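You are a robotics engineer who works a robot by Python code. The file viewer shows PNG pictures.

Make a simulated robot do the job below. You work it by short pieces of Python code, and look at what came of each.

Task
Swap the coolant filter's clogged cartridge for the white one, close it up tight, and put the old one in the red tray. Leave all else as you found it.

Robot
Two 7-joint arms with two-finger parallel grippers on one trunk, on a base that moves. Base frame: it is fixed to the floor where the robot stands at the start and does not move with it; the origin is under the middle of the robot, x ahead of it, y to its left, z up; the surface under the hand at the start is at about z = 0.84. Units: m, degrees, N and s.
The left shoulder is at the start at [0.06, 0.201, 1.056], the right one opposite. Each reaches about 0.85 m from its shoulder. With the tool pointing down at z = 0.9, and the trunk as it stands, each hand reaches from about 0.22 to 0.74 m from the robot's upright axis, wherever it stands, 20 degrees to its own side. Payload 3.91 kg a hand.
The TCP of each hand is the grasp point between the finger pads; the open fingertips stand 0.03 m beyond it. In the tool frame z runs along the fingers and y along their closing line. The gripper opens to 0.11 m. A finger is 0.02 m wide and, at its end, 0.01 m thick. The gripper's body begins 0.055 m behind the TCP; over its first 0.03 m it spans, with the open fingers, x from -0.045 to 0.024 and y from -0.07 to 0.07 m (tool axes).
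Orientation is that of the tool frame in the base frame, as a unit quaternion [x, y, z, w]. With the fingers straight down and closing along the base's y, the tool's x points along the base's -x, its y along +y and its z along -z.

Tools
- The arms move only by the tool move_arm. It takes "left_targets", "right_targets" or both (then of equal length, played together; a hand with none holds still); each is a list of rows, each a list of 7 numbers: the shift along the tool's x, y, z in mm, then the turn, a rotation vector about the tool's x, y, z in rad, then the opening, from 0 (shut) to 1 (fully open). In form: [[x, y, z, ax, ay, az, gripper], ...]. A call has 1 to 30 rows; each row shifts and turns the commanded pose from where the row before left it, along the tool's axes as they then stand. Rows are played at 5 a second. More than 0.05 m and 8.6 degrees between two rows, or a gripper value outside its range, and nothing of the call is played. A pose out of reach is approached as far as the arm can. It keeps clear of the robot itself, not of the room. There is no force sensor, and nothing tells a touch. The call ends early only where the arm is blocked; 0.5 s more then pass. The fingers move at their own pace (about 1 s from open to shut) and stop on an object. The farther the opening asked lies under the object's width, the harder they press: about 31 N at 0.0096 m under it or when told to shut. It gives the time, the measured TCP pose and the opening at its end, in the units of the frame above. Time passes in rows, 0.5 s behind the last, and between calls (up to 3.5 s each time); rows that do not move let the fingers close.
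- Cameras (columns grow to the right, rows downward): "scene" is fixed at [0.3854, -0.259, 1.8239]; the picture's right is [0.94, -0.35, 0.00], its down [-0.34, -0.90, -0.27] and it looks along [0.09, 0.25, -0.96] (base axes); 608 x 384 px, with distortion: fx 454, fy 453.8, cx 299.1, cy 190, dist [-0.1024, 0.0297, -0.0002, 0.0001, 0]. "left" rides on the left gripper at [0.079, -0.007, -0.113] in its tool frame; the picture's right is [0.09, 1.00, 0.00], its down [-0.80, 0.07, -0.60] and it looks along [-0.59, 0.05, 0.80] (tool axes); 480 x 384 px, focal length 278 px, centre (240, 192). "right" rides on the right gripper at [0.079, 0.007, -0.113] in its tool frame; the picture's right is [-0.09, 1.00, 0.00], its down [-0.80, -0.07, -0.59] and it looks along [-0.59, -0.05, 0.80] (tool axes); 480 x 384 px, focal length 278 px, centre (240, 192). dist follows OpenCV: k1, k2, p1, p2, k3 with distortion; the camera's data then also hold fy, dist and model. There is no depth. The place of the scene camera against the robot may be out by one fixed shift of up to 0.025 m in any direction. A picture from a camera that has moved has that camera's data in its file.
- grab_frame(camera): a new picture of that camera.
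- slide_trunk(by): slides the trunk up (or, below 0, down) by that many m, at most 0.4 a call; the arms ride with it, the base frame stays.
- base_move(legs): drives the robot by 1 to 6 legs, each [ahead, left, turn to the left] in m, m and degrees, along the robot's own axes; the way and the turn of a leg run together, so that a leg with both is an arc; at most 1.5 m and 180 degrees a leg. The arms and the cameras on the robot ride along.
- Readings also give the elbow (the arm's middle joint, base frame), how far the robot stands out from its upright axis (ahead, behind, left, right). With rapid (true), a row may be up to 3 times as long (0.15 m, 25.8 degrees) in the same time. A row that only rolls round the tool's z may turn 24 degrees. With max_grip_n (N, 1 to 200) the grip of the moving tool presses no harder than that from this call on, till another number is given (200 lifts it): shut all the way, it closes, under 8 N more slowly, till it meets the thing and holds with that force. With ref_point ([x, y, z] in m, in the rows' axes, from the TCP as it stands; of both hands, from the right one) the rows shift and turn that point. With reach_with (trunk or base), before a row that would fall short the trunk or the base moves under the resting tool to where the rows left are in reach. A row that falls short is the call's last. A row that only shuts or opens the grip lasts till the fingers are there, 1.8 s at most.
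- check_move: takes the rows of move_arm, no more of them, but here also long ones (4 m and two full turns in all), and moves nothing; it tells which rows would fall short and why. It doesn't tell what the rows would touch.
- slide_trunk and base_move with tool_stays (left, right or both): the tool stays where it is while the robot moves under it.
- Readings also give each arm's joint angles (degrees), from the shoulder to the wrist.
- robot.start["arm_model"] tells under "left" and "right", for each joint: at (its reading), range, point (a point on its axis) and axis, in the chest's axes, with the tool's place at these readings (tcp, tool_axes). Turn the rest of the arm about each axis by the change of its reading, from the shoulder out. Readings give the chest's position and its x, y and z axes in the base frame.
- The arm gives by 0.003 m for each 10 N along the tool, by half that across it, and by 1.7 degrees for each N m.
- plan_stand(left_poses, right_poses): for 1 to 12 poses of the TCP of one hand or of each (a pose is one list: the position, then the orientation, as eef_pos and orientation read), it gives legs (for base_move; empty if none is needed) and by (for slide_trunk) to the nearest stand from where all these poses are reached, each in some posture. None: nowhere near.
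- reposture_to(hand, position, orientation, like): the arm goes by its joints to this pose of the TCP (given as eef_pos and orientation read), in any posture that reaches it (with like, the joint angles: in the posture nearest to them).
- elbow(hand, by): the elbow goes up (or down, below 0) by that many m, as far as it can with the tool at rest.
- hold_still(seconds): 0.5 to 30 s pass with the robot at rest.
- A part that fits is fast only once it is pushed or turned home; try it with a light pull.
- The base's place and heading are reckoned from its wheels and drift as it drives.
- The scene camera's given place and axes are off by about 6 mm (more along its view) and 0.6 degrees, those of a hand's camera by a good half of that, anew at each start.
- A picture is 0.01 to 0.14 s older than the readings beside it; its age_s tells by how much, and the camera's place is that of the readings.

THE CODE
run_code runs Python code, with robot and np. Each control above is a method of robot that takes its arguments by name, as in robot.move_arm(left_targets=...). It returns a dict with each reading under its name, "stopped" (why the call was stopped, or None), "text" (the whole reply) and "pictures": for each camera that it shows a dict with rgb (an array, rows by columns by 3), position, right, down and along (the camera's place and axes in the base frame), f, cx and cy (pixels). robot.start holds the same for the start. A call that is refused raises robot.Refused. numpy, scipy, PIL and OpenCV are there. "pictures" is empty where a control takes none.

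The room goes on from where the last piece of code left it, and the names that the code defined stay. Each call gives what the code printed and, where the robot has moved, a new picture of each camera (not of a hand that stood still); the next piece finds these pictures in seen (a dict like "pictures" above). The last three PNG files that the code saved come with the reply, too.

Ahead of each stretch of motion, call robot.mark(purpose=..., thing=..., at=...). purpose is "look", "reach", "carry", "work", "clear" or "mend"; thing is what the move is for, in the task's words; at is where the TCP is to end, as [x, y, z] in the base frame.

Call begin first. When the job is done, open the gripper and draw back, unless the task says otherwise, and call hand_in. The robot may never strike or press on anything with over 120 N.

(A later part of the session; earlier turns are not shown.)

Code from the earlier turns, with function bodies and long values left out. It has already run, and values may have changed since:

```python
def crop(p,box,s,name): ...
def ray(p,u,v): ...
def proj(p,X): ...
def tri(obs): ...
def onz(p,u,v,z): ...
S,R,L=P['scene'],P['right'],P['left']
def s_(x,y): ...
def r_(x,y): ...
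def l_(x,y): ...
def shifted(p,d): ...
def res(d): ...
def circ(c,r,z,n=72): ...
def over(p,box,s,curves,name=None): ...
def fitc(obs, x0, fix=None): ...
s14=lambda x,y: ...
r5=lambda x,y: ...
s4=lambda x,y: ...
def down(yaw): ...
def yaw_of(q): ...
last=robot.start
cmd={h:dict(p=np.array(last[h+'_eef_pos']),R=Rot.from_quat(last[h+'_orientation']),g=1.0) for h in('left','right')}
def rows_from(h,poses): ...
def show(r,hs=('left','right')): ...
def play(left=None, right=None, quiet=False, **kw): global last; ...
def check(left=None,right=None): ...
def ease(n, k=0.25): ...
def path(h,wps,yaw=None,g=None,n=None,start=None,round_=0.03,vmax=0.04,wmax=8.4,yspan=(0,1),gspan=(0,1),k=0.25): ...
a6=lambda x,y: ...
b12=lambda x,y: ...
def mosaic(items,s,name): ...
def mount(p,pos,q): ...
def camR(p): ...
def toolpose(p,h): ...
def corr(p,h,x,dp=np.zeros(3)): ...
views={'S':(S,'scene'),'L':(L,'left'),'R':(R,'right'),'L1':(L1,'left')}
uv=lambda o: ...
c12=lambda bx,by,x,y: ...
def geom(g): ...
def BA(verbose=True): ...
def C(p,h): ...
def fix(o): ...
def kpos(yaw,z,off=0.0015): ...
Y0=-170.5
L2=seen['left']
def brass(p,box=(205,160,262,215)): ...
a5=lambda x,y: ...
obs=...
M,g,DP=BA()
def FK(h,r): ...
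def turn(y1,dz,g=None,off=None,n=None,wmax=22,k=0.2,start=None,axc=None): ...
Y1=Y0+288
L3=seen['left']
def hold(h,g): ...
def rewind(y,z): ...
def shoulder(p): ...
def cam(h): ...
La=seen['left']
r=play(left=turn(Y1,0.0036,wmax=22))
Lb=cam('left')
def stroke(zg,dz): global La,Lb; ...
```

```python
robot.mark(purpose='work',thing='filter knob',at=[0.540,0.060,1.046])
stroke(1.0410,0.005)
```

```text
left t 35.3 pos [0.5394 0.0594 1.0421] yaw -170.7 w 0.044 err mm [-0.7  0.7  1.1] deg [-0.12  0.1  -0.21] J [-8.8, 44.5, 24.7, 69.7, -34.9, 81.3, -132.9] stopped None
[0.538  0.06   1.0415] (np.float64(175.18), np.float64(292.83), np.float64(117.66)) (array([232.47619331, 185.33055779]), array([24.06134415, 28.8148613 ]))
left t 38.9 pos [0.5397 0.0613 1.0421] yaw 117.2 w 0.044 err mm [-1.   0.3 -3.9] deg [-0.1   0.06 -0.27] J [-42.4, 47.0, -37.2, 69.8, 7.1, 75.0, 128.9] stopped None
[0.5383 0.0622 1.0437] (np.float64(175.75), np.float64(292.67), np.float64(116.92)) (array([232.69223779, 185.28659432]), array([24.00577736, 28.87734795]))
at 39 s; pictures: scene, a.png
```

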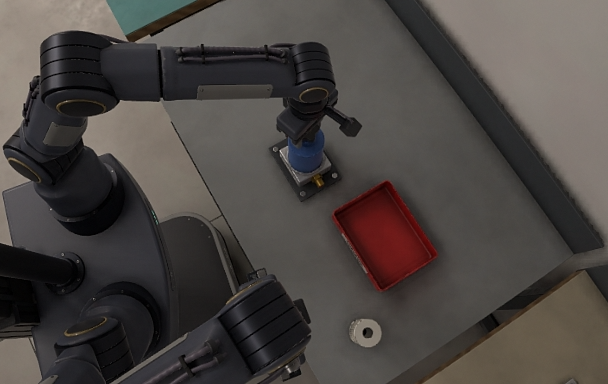

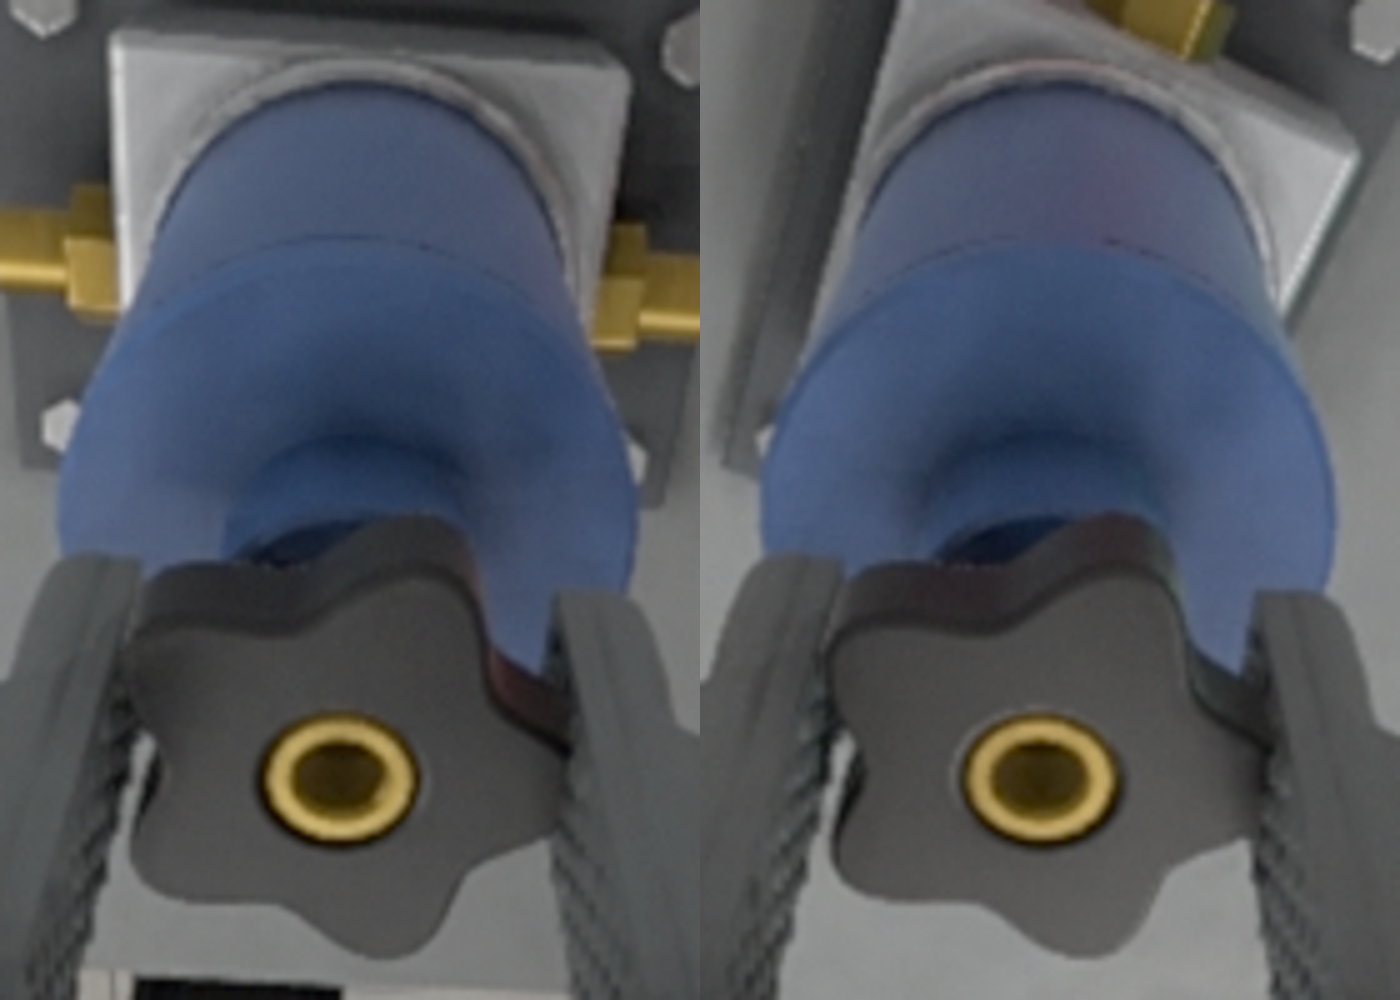

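```python
robot.mark(purpose='work',thing='filter knob',at=[0.540,0.060,1.046])
stroke(1.0410,0.005)
```

```text
left t 44.2 pos [0.5394 0.0608 1.0425] yaw -170.8 w 0.044 err mm [-0.7  2.1  1.5] deg [-0.11 -0.01 -0.32] J [-9.1, 44.4, 24.2, 69.7, -34.6, 81.1, -133.2] stopped None
[0.5395 0.0601 1.0436] (np.float64(175.25), np.float64(292.75), np.float64(117.5)) (array([232.43963805, 186.60907734]), array([24.00053024, 29.01757431]))
left t 47.8 pos [0.5402 0.0617 1.0424] yaw 117.3 w 0.044 err mm [-0.5  0.7 -3.6] deg [-0.06 -0.1  -0.17] J [-41.9, 46.7, -36.1, 69.8, 6.3, 74.9, 129.6] stopped None
[0.5379 0.0614 1.0436] (np.float64(175.82), np.float64(292.56), np.float64(116.74)) (array([232.6527405 , 186.54397362]), array([23.85267067, 28.99414825]))
at 48 s; pictures: scene, a.png
```

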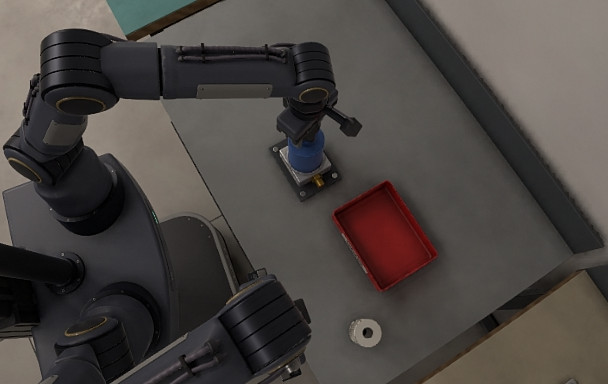

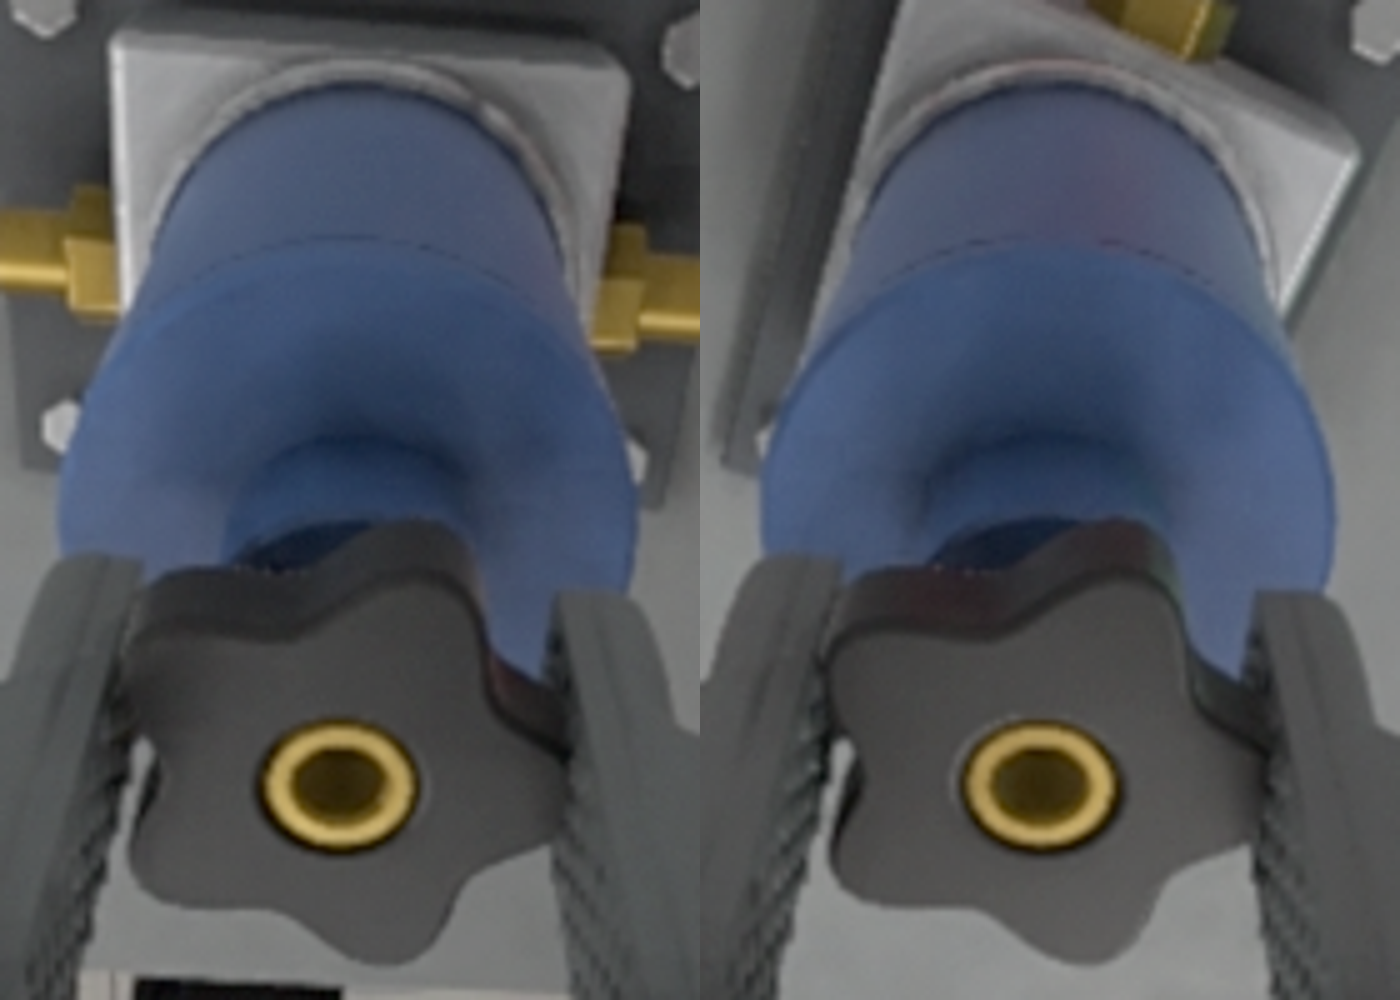

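```python
ps=turn(-206.5,-0.004,g=0.58,wmax=23.5,k=0.15);print(len(ps),check(left=ps))
st=(ps[-1][0],-206.5,0.58)
a=turn(-206.5,-0.004,g=0.58,n=12,k=0.01)+turn(153.5,0.004,n=14,k=0.01,start=st);print(check(left=a))
a=turn(-206.5,-0.004,g=0.58,n=12,k=0.01)+turn(165,0.004,n=14,k=0.01,start=st);print(check(left=a))
a=turn(-218,-0.004,g=0.58,n=12,k=0.01);print(check(left=a))
```

```text
16 every row is in reach
every row is in reach
every row is in reach
every row is in reach
at 48 s; pictures: scene
```

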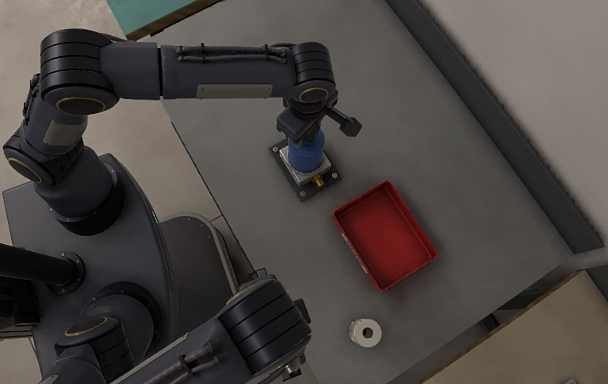

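```python
Y0,Y1=-206.5,153.5
robot.mark(purpose='work',thing='filter knob',at=[0.540,0.060,1.047])
stroke(1.0415,0.0052)
```

```text
left t 53.4 pos [0.5396 0.0621 1.0424] yaw 153.3 w 0.044 err mm [-0.4  2.1  0.9] deg [ 0.    0.   -0.21] J [-5.2, 45.6, 31.4, 69.9, -39.4, 83.0, -166.5] stopped None
[0.5386 0.0618 1.0433] (np.float64(175.47), np.float64(292.56), np.float64(117.1)) (array([232.58783802, 186.1520057 ]), array([24.2193737 , 29.14611435]))
left t 57.9 pos [0.539  0.0616 1.0485] yaw 153.3 w 0.044 err mm [-1.   1.6  1.8] deg [ 0.16  0.2  -0.21] J [-45.6, 48.7, -43.9, 69.1, 12.1, 76.5, 161.8] stopped None
[0.5385 0.0621 1.0495] (np.float64(177.86), np.float64(291.93), np.float64(114.07)) (array([232.47494485, 186.11243577]), array([24.18803978, 29.21208572]))
at 58 s; pictures: scene, left, a.png
```

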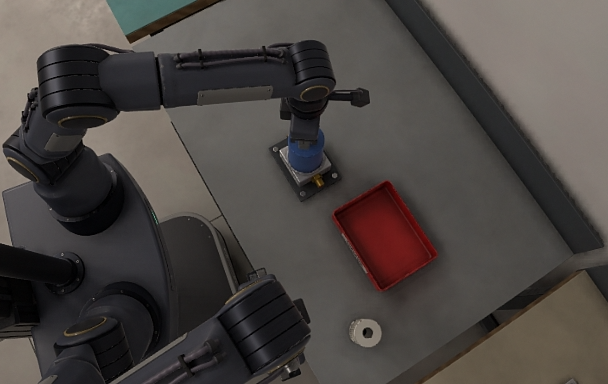

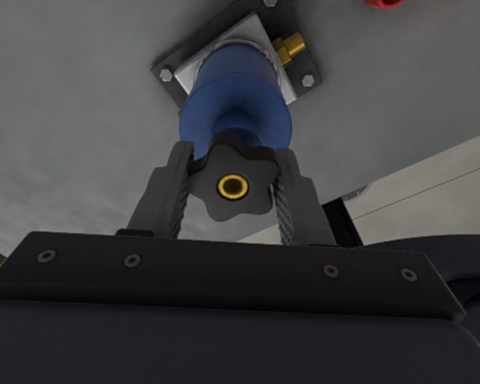

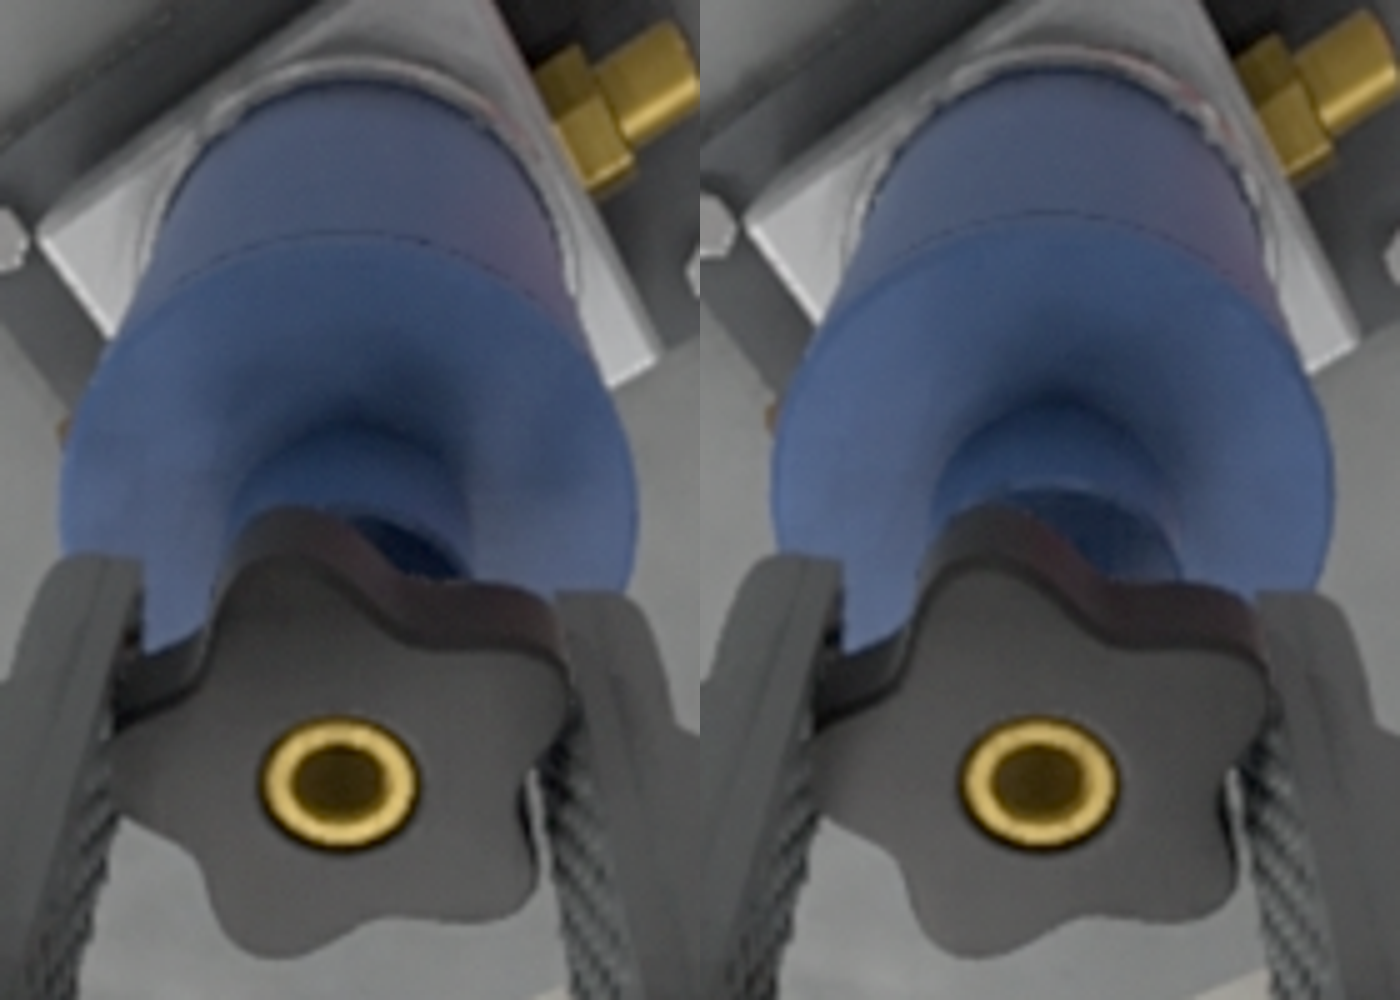

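```python
KREF=dict(p=cmd['left']['p'].copy(),yaw=cmd['left']['yaw'],pic=Lb,pic0=La,read=last['left_eef_pos']);print(KREF['p'])
AX=g[:2].copy()
p=cmd['left']['p']
PARK=np.array([0.572,0.285,1.165])
pl=path('left',[p+[0,0,0.07],PARK],yaw=177,round_=0.035,vmax=0.03,yspan=(0.25,1));print(len(pl),check(left=pl))
pr=[([0.45,-0.1,1.15],5,1),([*AX,1.09],10,1),([*AX,0.99],10,1),([*AX,1.08],10,1),([*AX,1.16],10,1),([0.42,-0.09,1.16],10,1),([0.42,-0.09,0.95],10,1),([0.64,-0.17,1.0],10,1),([0.64,-0.17,0.91],10,1),([0.52,-0.332,0.92],10,1)]
print(check(right=pr))
print(check(left=[(PARK,177,0)]*len(pr),right=pr))
```

```text
[0.5399924  0.05996582 1.0467    ]
12 every row is in reach
right hand would fall short: row 2, 3, 4, 5, 6 (row 2: the arm would meet the other arm; short by 0.101 m and 2.0 degrees; another posture of the arm reaches the last pose; with reach_with the robot looks for a place from which the rows are in reach)
every row is in reach
at 58 s; pictures: scene
```

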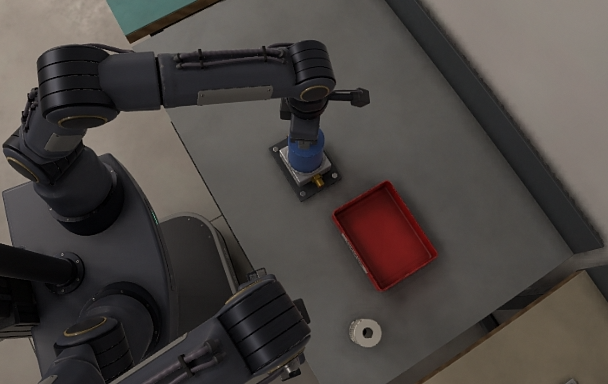

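```python
def pad(h,ps,before=0,total=None):
    ps=hold(h,cmd[h]['g'])*before+list(ps)
    if total: ps+= [ps[-1]]*(total-len(ps))
    return ps
pl=path('left',[p+[0,0,0.075],PARK],yaw=177,round_=0.035,vmax=0.028,yspan=(0.25,1))
pr=path('right',[[AX[0],AX[1],1.09]],yaw=10,g=0.95,vmax=0.04)
n=max(len(pl),len(pr)+6)
pl=pad('left',pl,0,n);pr=pad('right',pr,6,n)
print(n,check(left=pl,right=pr), min(np.linalg.norm((a[0]-b[0])[:2]) for a,b in zip(pl,pr)))
robot.mark(purpose='carry',thing='filter knob',at=[float(x) for x in PARK])
r=play(left=pl[:6],right=None) if False else None
robot.mark(purpose='reach',thing='filter bowl (knob held aside in the left hand)',at=[float(AX[0]),float(AX[1]),0.99])
r=play(left=pl,right=pr)
```

```text
18 every row is in reach 0.2269677685264642
left t 62.9 pos [0.5715 0.2884 1.1649] yaw 176.7 w 0.044 err mm [-0.5  3.4 -0.1] deg [ 0.11 -0.12 -0.32] J [-22.1, 42.4, -50.7, 43.3, 12.5, 99.3, 161.6] stopped None
right t 62.9 pos [0.5395 0.0608 1.0919] yaw 9.8 w 0.105 err mm [-0.6  0.5  1.9] deg [-0.09 -0.24 -0.24] J [-26.1, 55.1, 22.1, 47.9, -33.3, 93.0, 33.5] stopped None
at 63 s; pictures: scene, right, left
```

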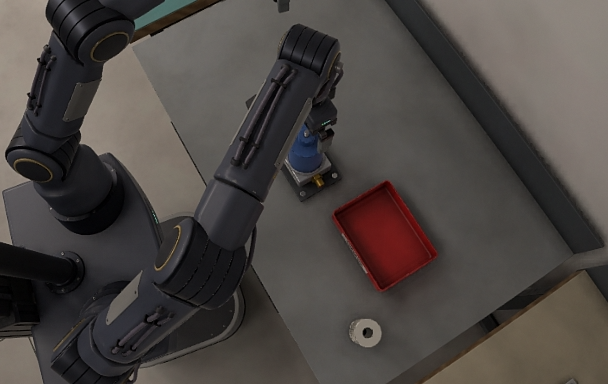

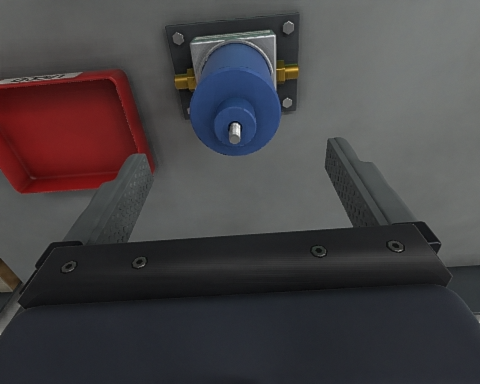

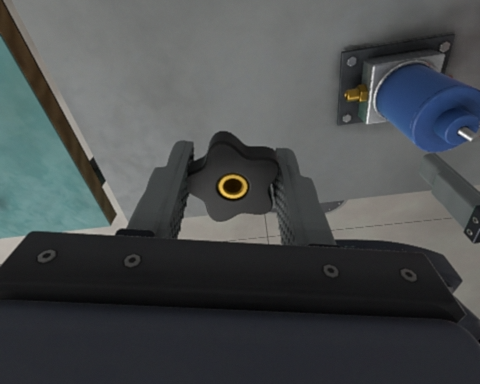

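```python
R3=seen['right'];L4=seen['left']
crop(R3,(155,5,315,165),7,'a.png');crop(L4,(330,25,480,165),7,'b.png');crop(R3,(0,55,170,205),6,'c.png')
print(toolpose(R3,'right')[0],toolpose(L4,'left')[0],brass(L4))
```

```text
[0.53904438 0.06270361 1.09176451] [0.57187108 0.28884062 1.16418478] (array([232.41143702, 186.12020704]), array([24.21748734, 29.07938194]))
at 63 s; pictures: a.png, b.png, c.png
```

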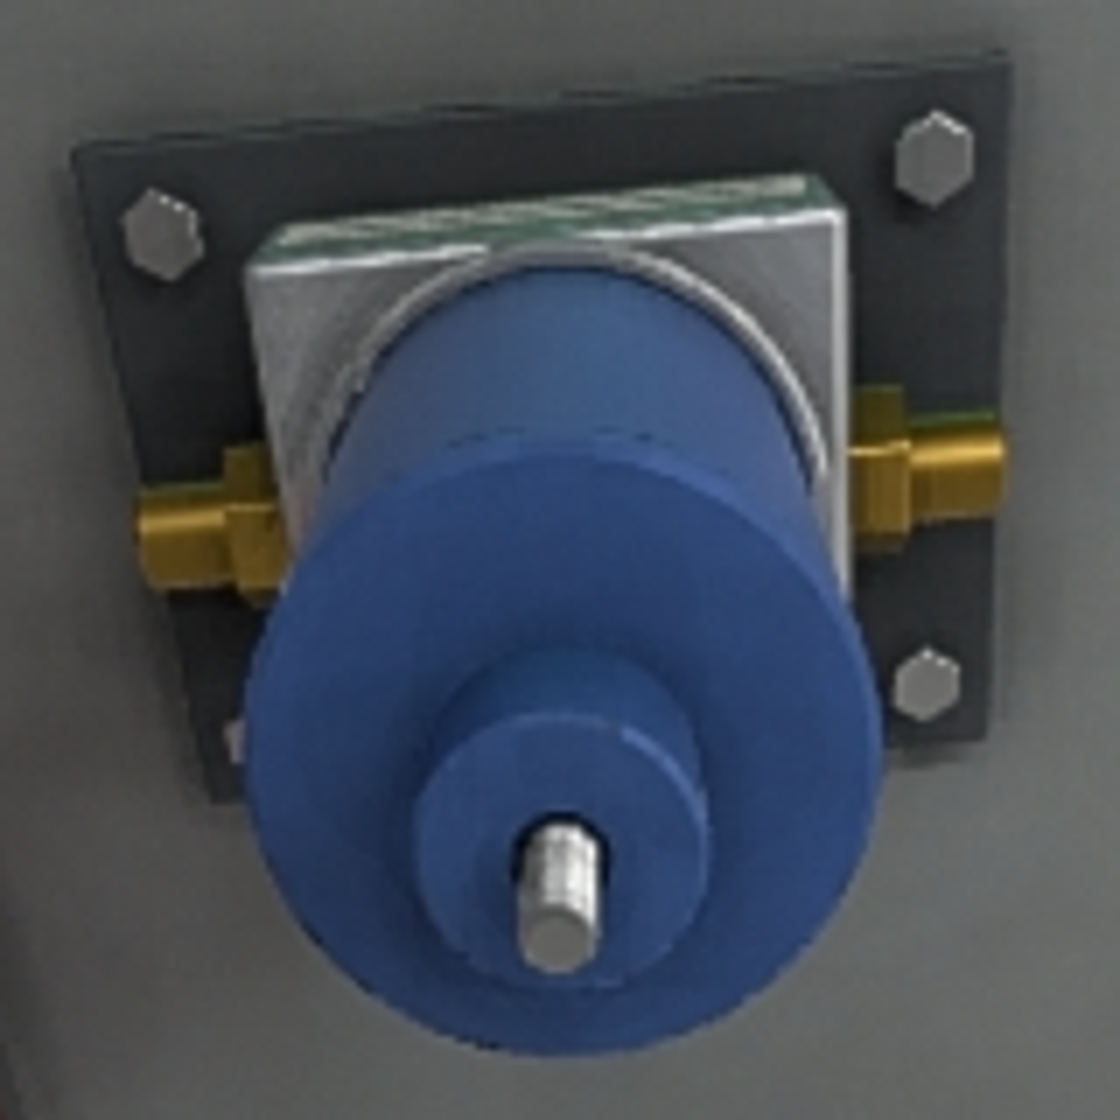

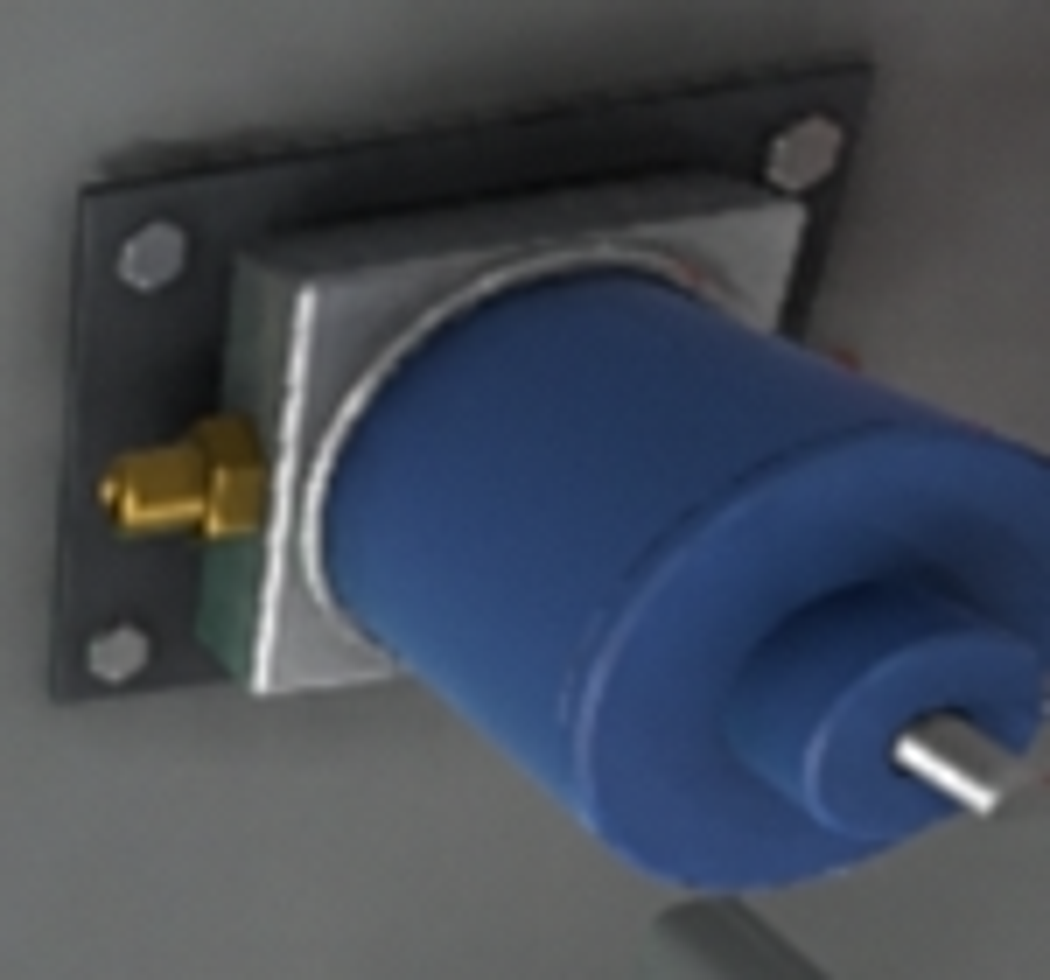

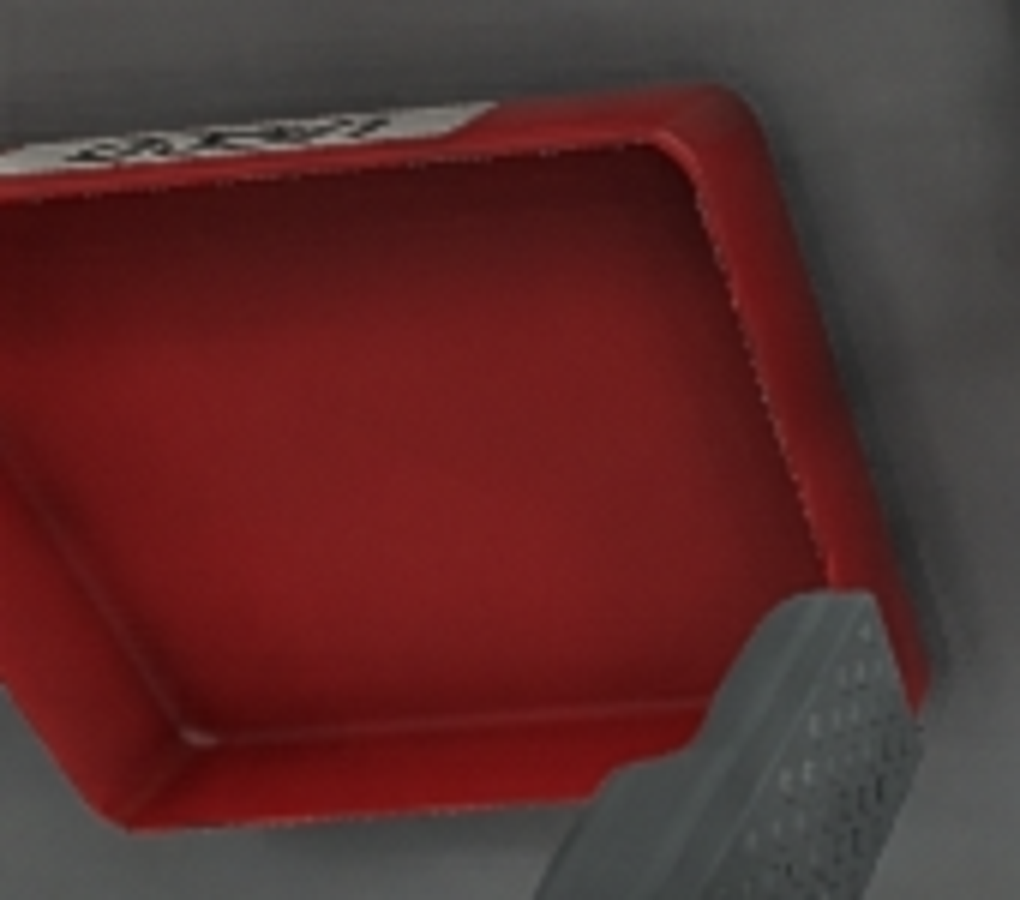

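```python
a7=lambda x,y:np.array([155+x/7-.5,5+y/7-.5]);b7=lambda x,y:np.array([330+x/7-.5,25+y/7-.5])
views['R3']=(R3,'right');views['L4']=(L4,'left')
obs+=[('R3','bnr',a7(163,237)),('R3','bnl',a7(935,160)),('R3','bfl',a7(927,686)),('R3','knr',a7(249,272)),('R3','knl',a7(841,214)),
('L4','bfl',b7(153,257)),('L4','bfr',b7(806,155)),('L4','bnl',b7(119,654)),('L4','kfl',b7(306,288)),('L4','kfr',b7(804,207)),('L4','knl',b7(258,690))]
M,g,DP=BA();AX=g[:2].copy()
CV={n:corr(p,h,M[h],DP[n]) for n,(p,h) in views.items()}
print('stud top',tri([(CV['R3'],*a7(558,942)),(CV['L4'],*b7(1010,785))]))
print('neck top',tri([(CV['R3'],*a7(562,853)),(CV['L4'],*b7(928,738))]))
print(fitc([(CV['R3'],*a7(*x)) for x in[(416,850),(470,745),(560,715),(660,745),(708,850),(660,955),(470,960)]]+[(CV['L4'],*b7(*x)) for x in [(806,770),(860,672),(960,633),(870,838),(1040,700)]],[.54,.06,.015,1.014]))
print(fitc([(CV['R3'],*a7(*x)) for x in[(245,740),(320,545),(560,450),(790,545),(881,740),(800,955),(570,1056),(330,950)]]+[(CV['L4'],*b7(*x)) for x in [(580,740),(680,520),(900,425),(720,890)]],[.54,.06,.035,.99]))
print('plate',tri([(CV['R3'],*a7(1012,58)),(CV['L4'],*b7(52,700))]),tri([(CV['R3'],*a7(986,740)),(CV['L4'],*b7(82,190))]))
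t,Rt=toolpose(R3,'right');print(t+DP['R3'],cmd['right']['p'],FK('right',last))
```

```text
L1 bnl [0.9 0.9]
S knr [-0.5 -0.8]
R knr [ 0.8 -1. ]
S knl [-0.8 -0.1]
L knl [-1.4 -0.5]
L1 kfl [ 0.8 -1. ]
L kfl [-0.3  1.3]
L1 kfr [-1.7 -0.5]
R kfr [0.5 0.9]
S kfr [ 0.2 -0.8]
L knob [ 0.7 -0.6]
L2 kfl [ 1.2 -1.2]
L2 kfr [-1.2  0.1]
R3 knr [ 0.4 -1. ]
R3 knl [-0.7 -0.8]
L4 bfr [-0.7 -0.2]
L4 kfl [ 1.5 -1.3]
L4 knl [0.6 2.6]
L1 tips [-0.2  0.1 -0.1 -0.4  0.3 -0.1 -0.6  0.6]
L tips [-0.4 -0.2  1.3  0.   0.1  0.  -0.3  0.4]
R tips [-0.1  0.1  0.   0.1  0.2  0.6 -0.1 -0.7]
cost 100.06731116830552 154
left [2.6 3.8 2.5] [-0.06 -0.24  0.31]
right [ 7.1  1.3 -2.9] [-0.42 -0.61 -0.25]
scene [13.9  1.5 15.9] [ 0.24 -0.65  0.23]
g [ 0.541   0.0609  0.176   0.0421  0.0619  0.8537  0.0425  0.8884  1.0366
  0.5215 -0.3326  0.9273] [0.6 0.5 2.5 0.2 0.3 1.7 0.2 1.6 1.3 3.3 1.8 5.8]
ft [0.0097 0.0301 0.0013] {'S': array([-0., -0.,  0.]), 'L': array([-0.5, -0.2, -0.5]), 'R': array([-0.2,  1. ,  0.4]), 'L1': array([ 1.8,  0.7, -1.1]), 'L2': array([-0.1,  0.3, -0.1]), 'R3': array([-0.7, -0.9, -0.2]), 'L4': array([-0.3, -0.9,  1.5])}
stud top (array([0.5412, 0.0597, 1.0295]), [1.1, 1.1])
neck top (array([0.54  , 0.0595, 1.0118]), [1.5, 1.5])
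(array([0.5401, 0.0601, 0.0158, 1.0116]), array([-0.7, -0. ,  0.4,  1.2,  0.4, -0.1, -0.8, -1.8,  0.4,  0.6, -0.4,
        0.9]))
(array([0.5408, 0.0603, 0.0369, 0.9877]), array([-0.2,  0.5, -0.1,  0.2,  0.7,  0.1, -0.3, -1. , -2.8,  1.5,  0.5,
        0.9]))
plate (array([0.4746, 0.1244, 0.8462]), [0.5, 0.5]) (array([0.5823, 0.1435, 0.8472]), [0.1, 0.1])
[0.53831648 0.06183881 1.09156781] [0.54012605 0.06028147 1.09      ] [0.5387 0.0632 1.0922]
at 63 s; pictures: none, as the robot has not moved
```

```python
RAX=np.array([0.5423,0.0590]);ZB=0.990
ps=path('right',[[*RAX,1.06],[*RAX,ZB]],g=0.86,vmax=0.025)
ps+=[(ps[-1][0],10,0.0)]
r=play(right=ps);print(FK('right',r))
```

```text
right t 65.5 pos [0.5416 0.0606 0.9916] yaw 10.0 w 0.0725 err mm [-0.7  1.6  1.6] deg [ 0.01 -0.11 -0.02] J [-21.1, 58.6, 22.0, 59.9, -35.9, 78.8, 36.8] stopped None
[0.542  0.0614 0.992 ]
at 66 s; pictures: scene, right
```

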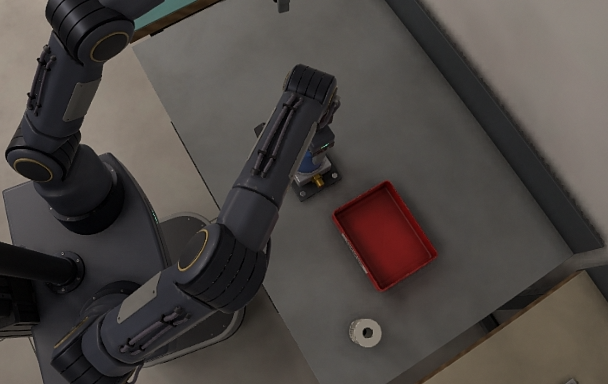

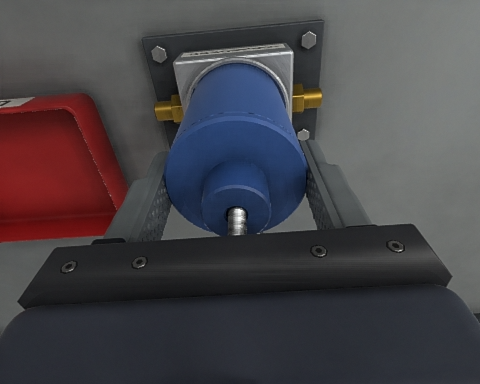

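```python
BREF=dict(p=cmd['right']['p'].copy(),pic=seen['right'],left=cam('left'))
robot.mark(purpose='carry',thing='filter bowl',at=[float(RAX[0]),float(RAX[1]),ZB+0.165])
r=play(right=path('right',[[*RAX,ZB+0.165]],vmax=0.018,k=0.35));print(FK('right',r))
Lx=cam('left');crop(Lx,(330,25,480,225),5,'a.png')
```

```text
right t 69.2 pos [0.5402 0.0576 1.1569] yaw 10.0 w 0.0725 err mm [-2.1 -1.4  1.9] deg [-0.11 -0.01 -0.02] J [-30.2, 56.6, 21.3, 32.6, -33.3, 105.5, 29.1] stopped None
[0.5403 0.0592 1.1574]
at 69 s; pictures: scene, right, a.png
```

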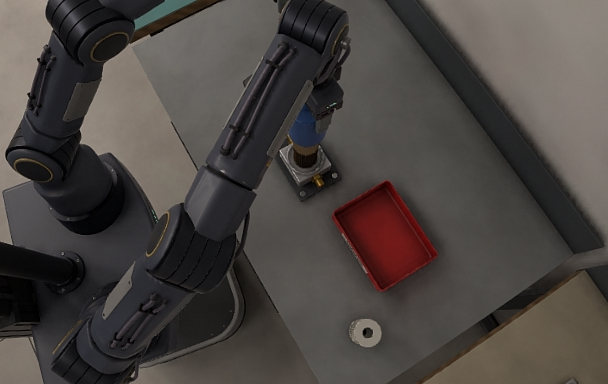

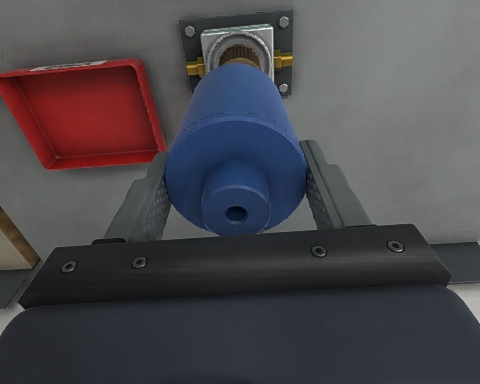

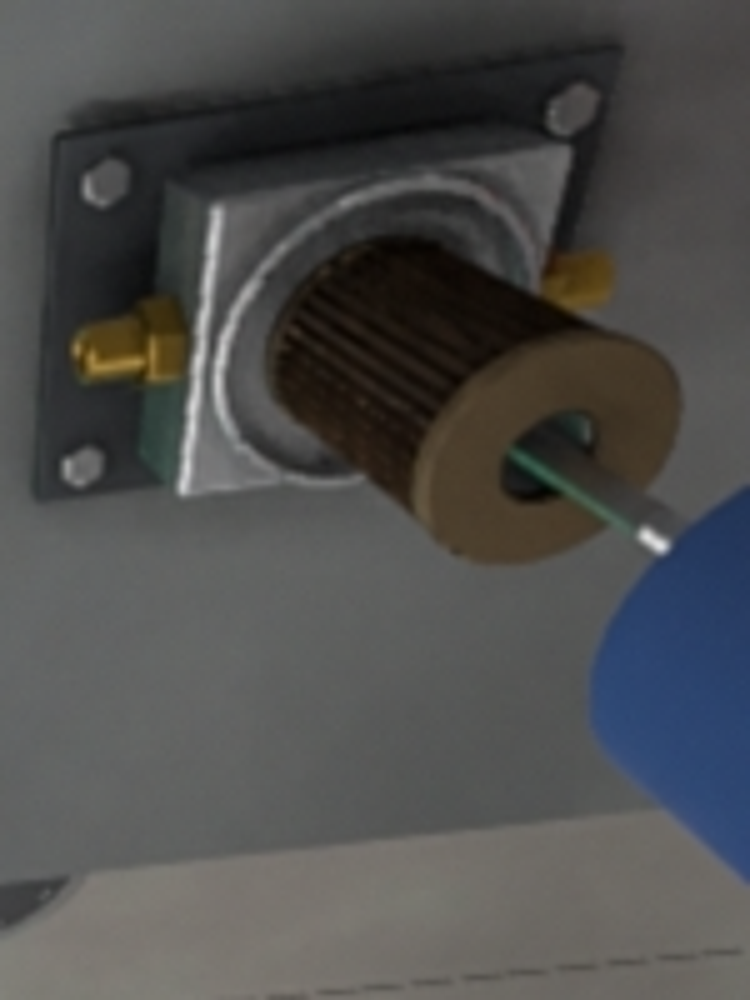

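```python
R4=seen['right'];L5=Lx;BTOP=dict(p=cmd['right']['p'].copy(),pic=R4,left=Lx)
cR=C(R4,'right');cL=corr(L5,'left',M['left'],DP['L4']);print(L5['position'],L4['position'])
l5=lambda x,y:(cL,330+x/5-.5,25+y/5-.5)
print('old top',fitc([l5(*x) for x in[(427,500),(480,385),(600,338),(681,395),(630,495),(500,565)]],[.54,.06,.028,.96],{0:AX[0],1:AX[1]}))
print('old bot',fitc([l5(*x) for x in[(265,360),(300,280),(400,237)]],[.54,.06,.028,.89],{0:AX[0],1:AX[1],2:.028}))
print('ring',fitc([l5(*x) for x in[(215,400),(280,250),(420,177),(510,210),(300,482)]],[.54,.06,.04,.89],{0:AX[0],1:AX[1]}))
print('bowl rim',fitc([l5(*x) for x in[(590,695),(615,620),(680,540),(745,487)]]+[(cR,237,63.5)],[.54,.06,.037,1.05],{0:AX[0],1:AX[1],2:.037}))
crop(R4,(170,5,305,125),8,'a.png')
mosaic([(R,(365,110,395,175)),(R,(175,128,222,175))],14,'b.png')
cur=[circ(AX,.037,z) for z in(1.053,)]
over(cL,(400,90,480,220),7,cur,'c.png')
```

```text
[0.6522 0.2905 1.279 ] [0.6507 0.291  1.2775]
old top (array([0.5411, 0.0609, 0.0262, 0.9766]), array([-2.3,  0.6,  1.2,  2.4, -1.1, -0.8,  0.5, -0.2]))
old bot (array([0.541 , 0.0609, 0.028 , 0.8929]), array([-1.3,  1.1, -0.1,  0.1, -0. , -0. ]))
ring (array([0.5411, 0.0609, 0.0409, 0.8937]), array([-0.7, -0.7,  1.6,  1.5, -1.7,  0.4, -0.2]))
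bowl rim (array([0.541 , 0.0609, 0.037 , 1.0596]), array([-1.7, -0.9,  0.1,  1.3,  2.9, -0.1, -0.2,  0.2]))
at 69 s; pictures: a.png, b.png, c.png
```

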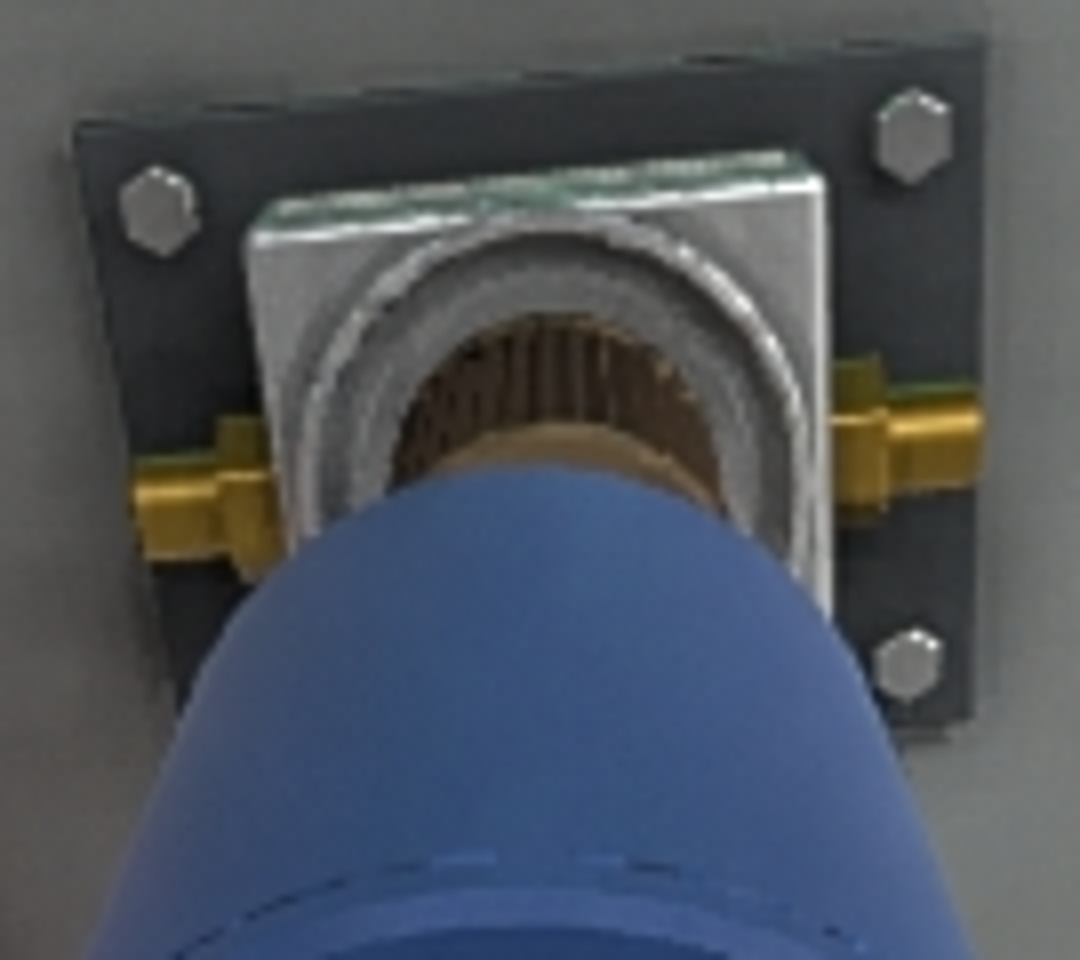

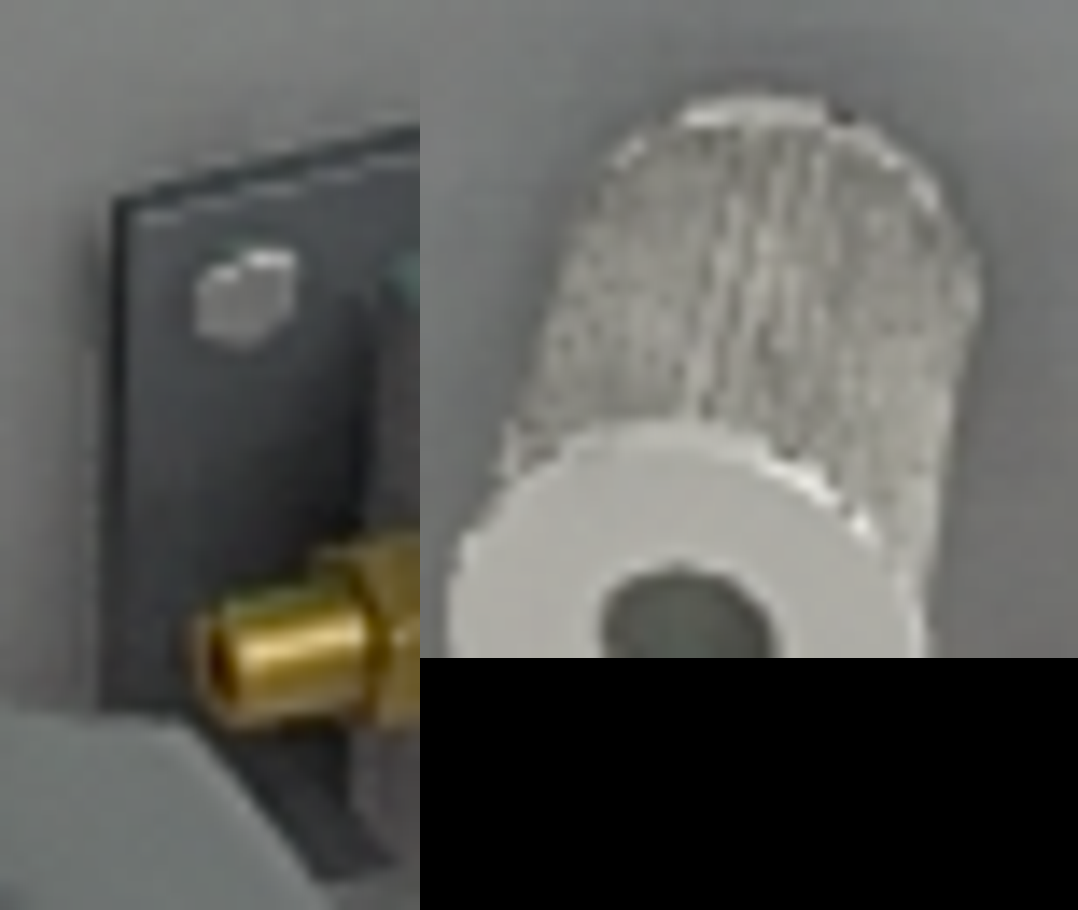

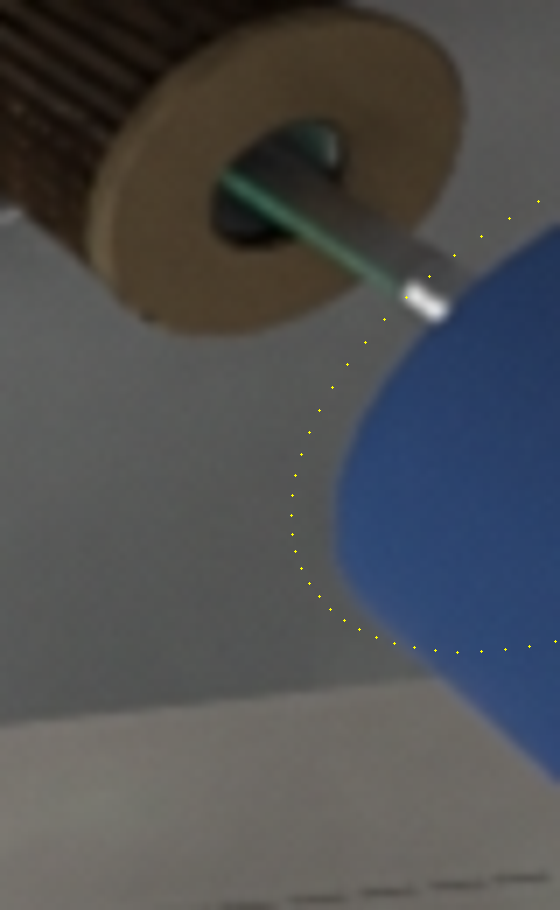

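```python
BS=np.array([0.425,-0.085]);ZS=0.9400
robot.mark(purpose='carry',thing='filter bowl',at=[0.425,-0.085,ZS])
ps=path('right',[[0.455,-0.048,1.15],[*BS,1.04],[*BS,ZS+0.008]],vmax=0.032,round_=0.05,k=0.3)
ps+=[(np.r_[BS,ZS+0.003],10,0),(np.r_[BS,ZS],10,0)]
print(len(ps))
r=play(right=ps);print(FK('right',r))
```

```text
16
right t 72.6 pos [ 0.4233 -0.0873  0.9458] yaw 10.0 w 0.0725 err mm [-1.7 -2.3  5.8] deg [-0.1  -0.12 -0.02] J [-5.5, 34.0, 20.5, 106.4, -36.8, 56.0, 38.5] stopped None
[ 0.4233 -0.0868  0.9468]
at 73 s; pictures: scene, right
```

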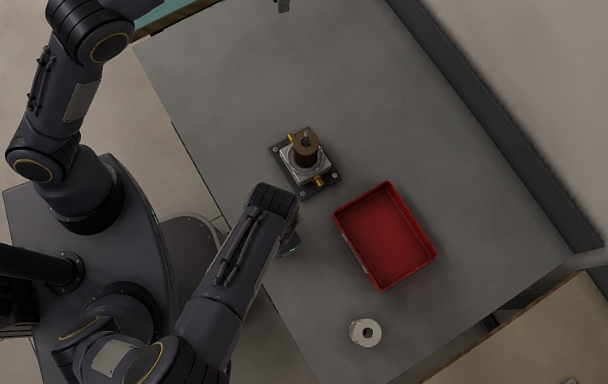

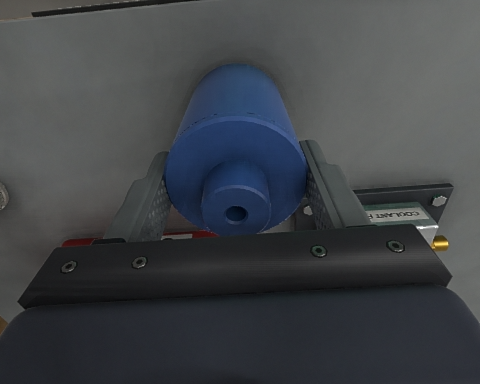

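```python
BSET=dict(pic=seen['right'])
robot.mark(purpose='clear',thing='filter bowl',at=[0.425,-0.085,1.03])
r=play(right=[(np.r_[BS,0.9430],10,0.0),(np.r_[BS,0.9430],10,0.9)],quiet=True)
BSET['open']=cam('right')
robot.mark(purpose='reach',thing='clogged cartridge',at=[float(RAX[0]),float(RAX[1]),0.981])
ps=path('right',[[*BS,1.055],[0.50,0.008,1.085],[*RAX,1.078]],g=0.76,vmax=0.035,round_=0.04,gspan=(0.45,0.9))
r=play(right=ps);print(FK('right',r))
```

```text
right t 76.9 pos [0.5426 0.0587 1.0794] yaw 10.0 w 0.0844 err mm [ 0.3 -0.3  1.4] deg [-0.26  0.32 -0.02] J [-24.7, 55.9, 23.4, 48.9, -34.4, 92.1, 33.8] stopped None
[0.5403 0.0596 1.0792]
at 77 s; pictures: scene, right
```

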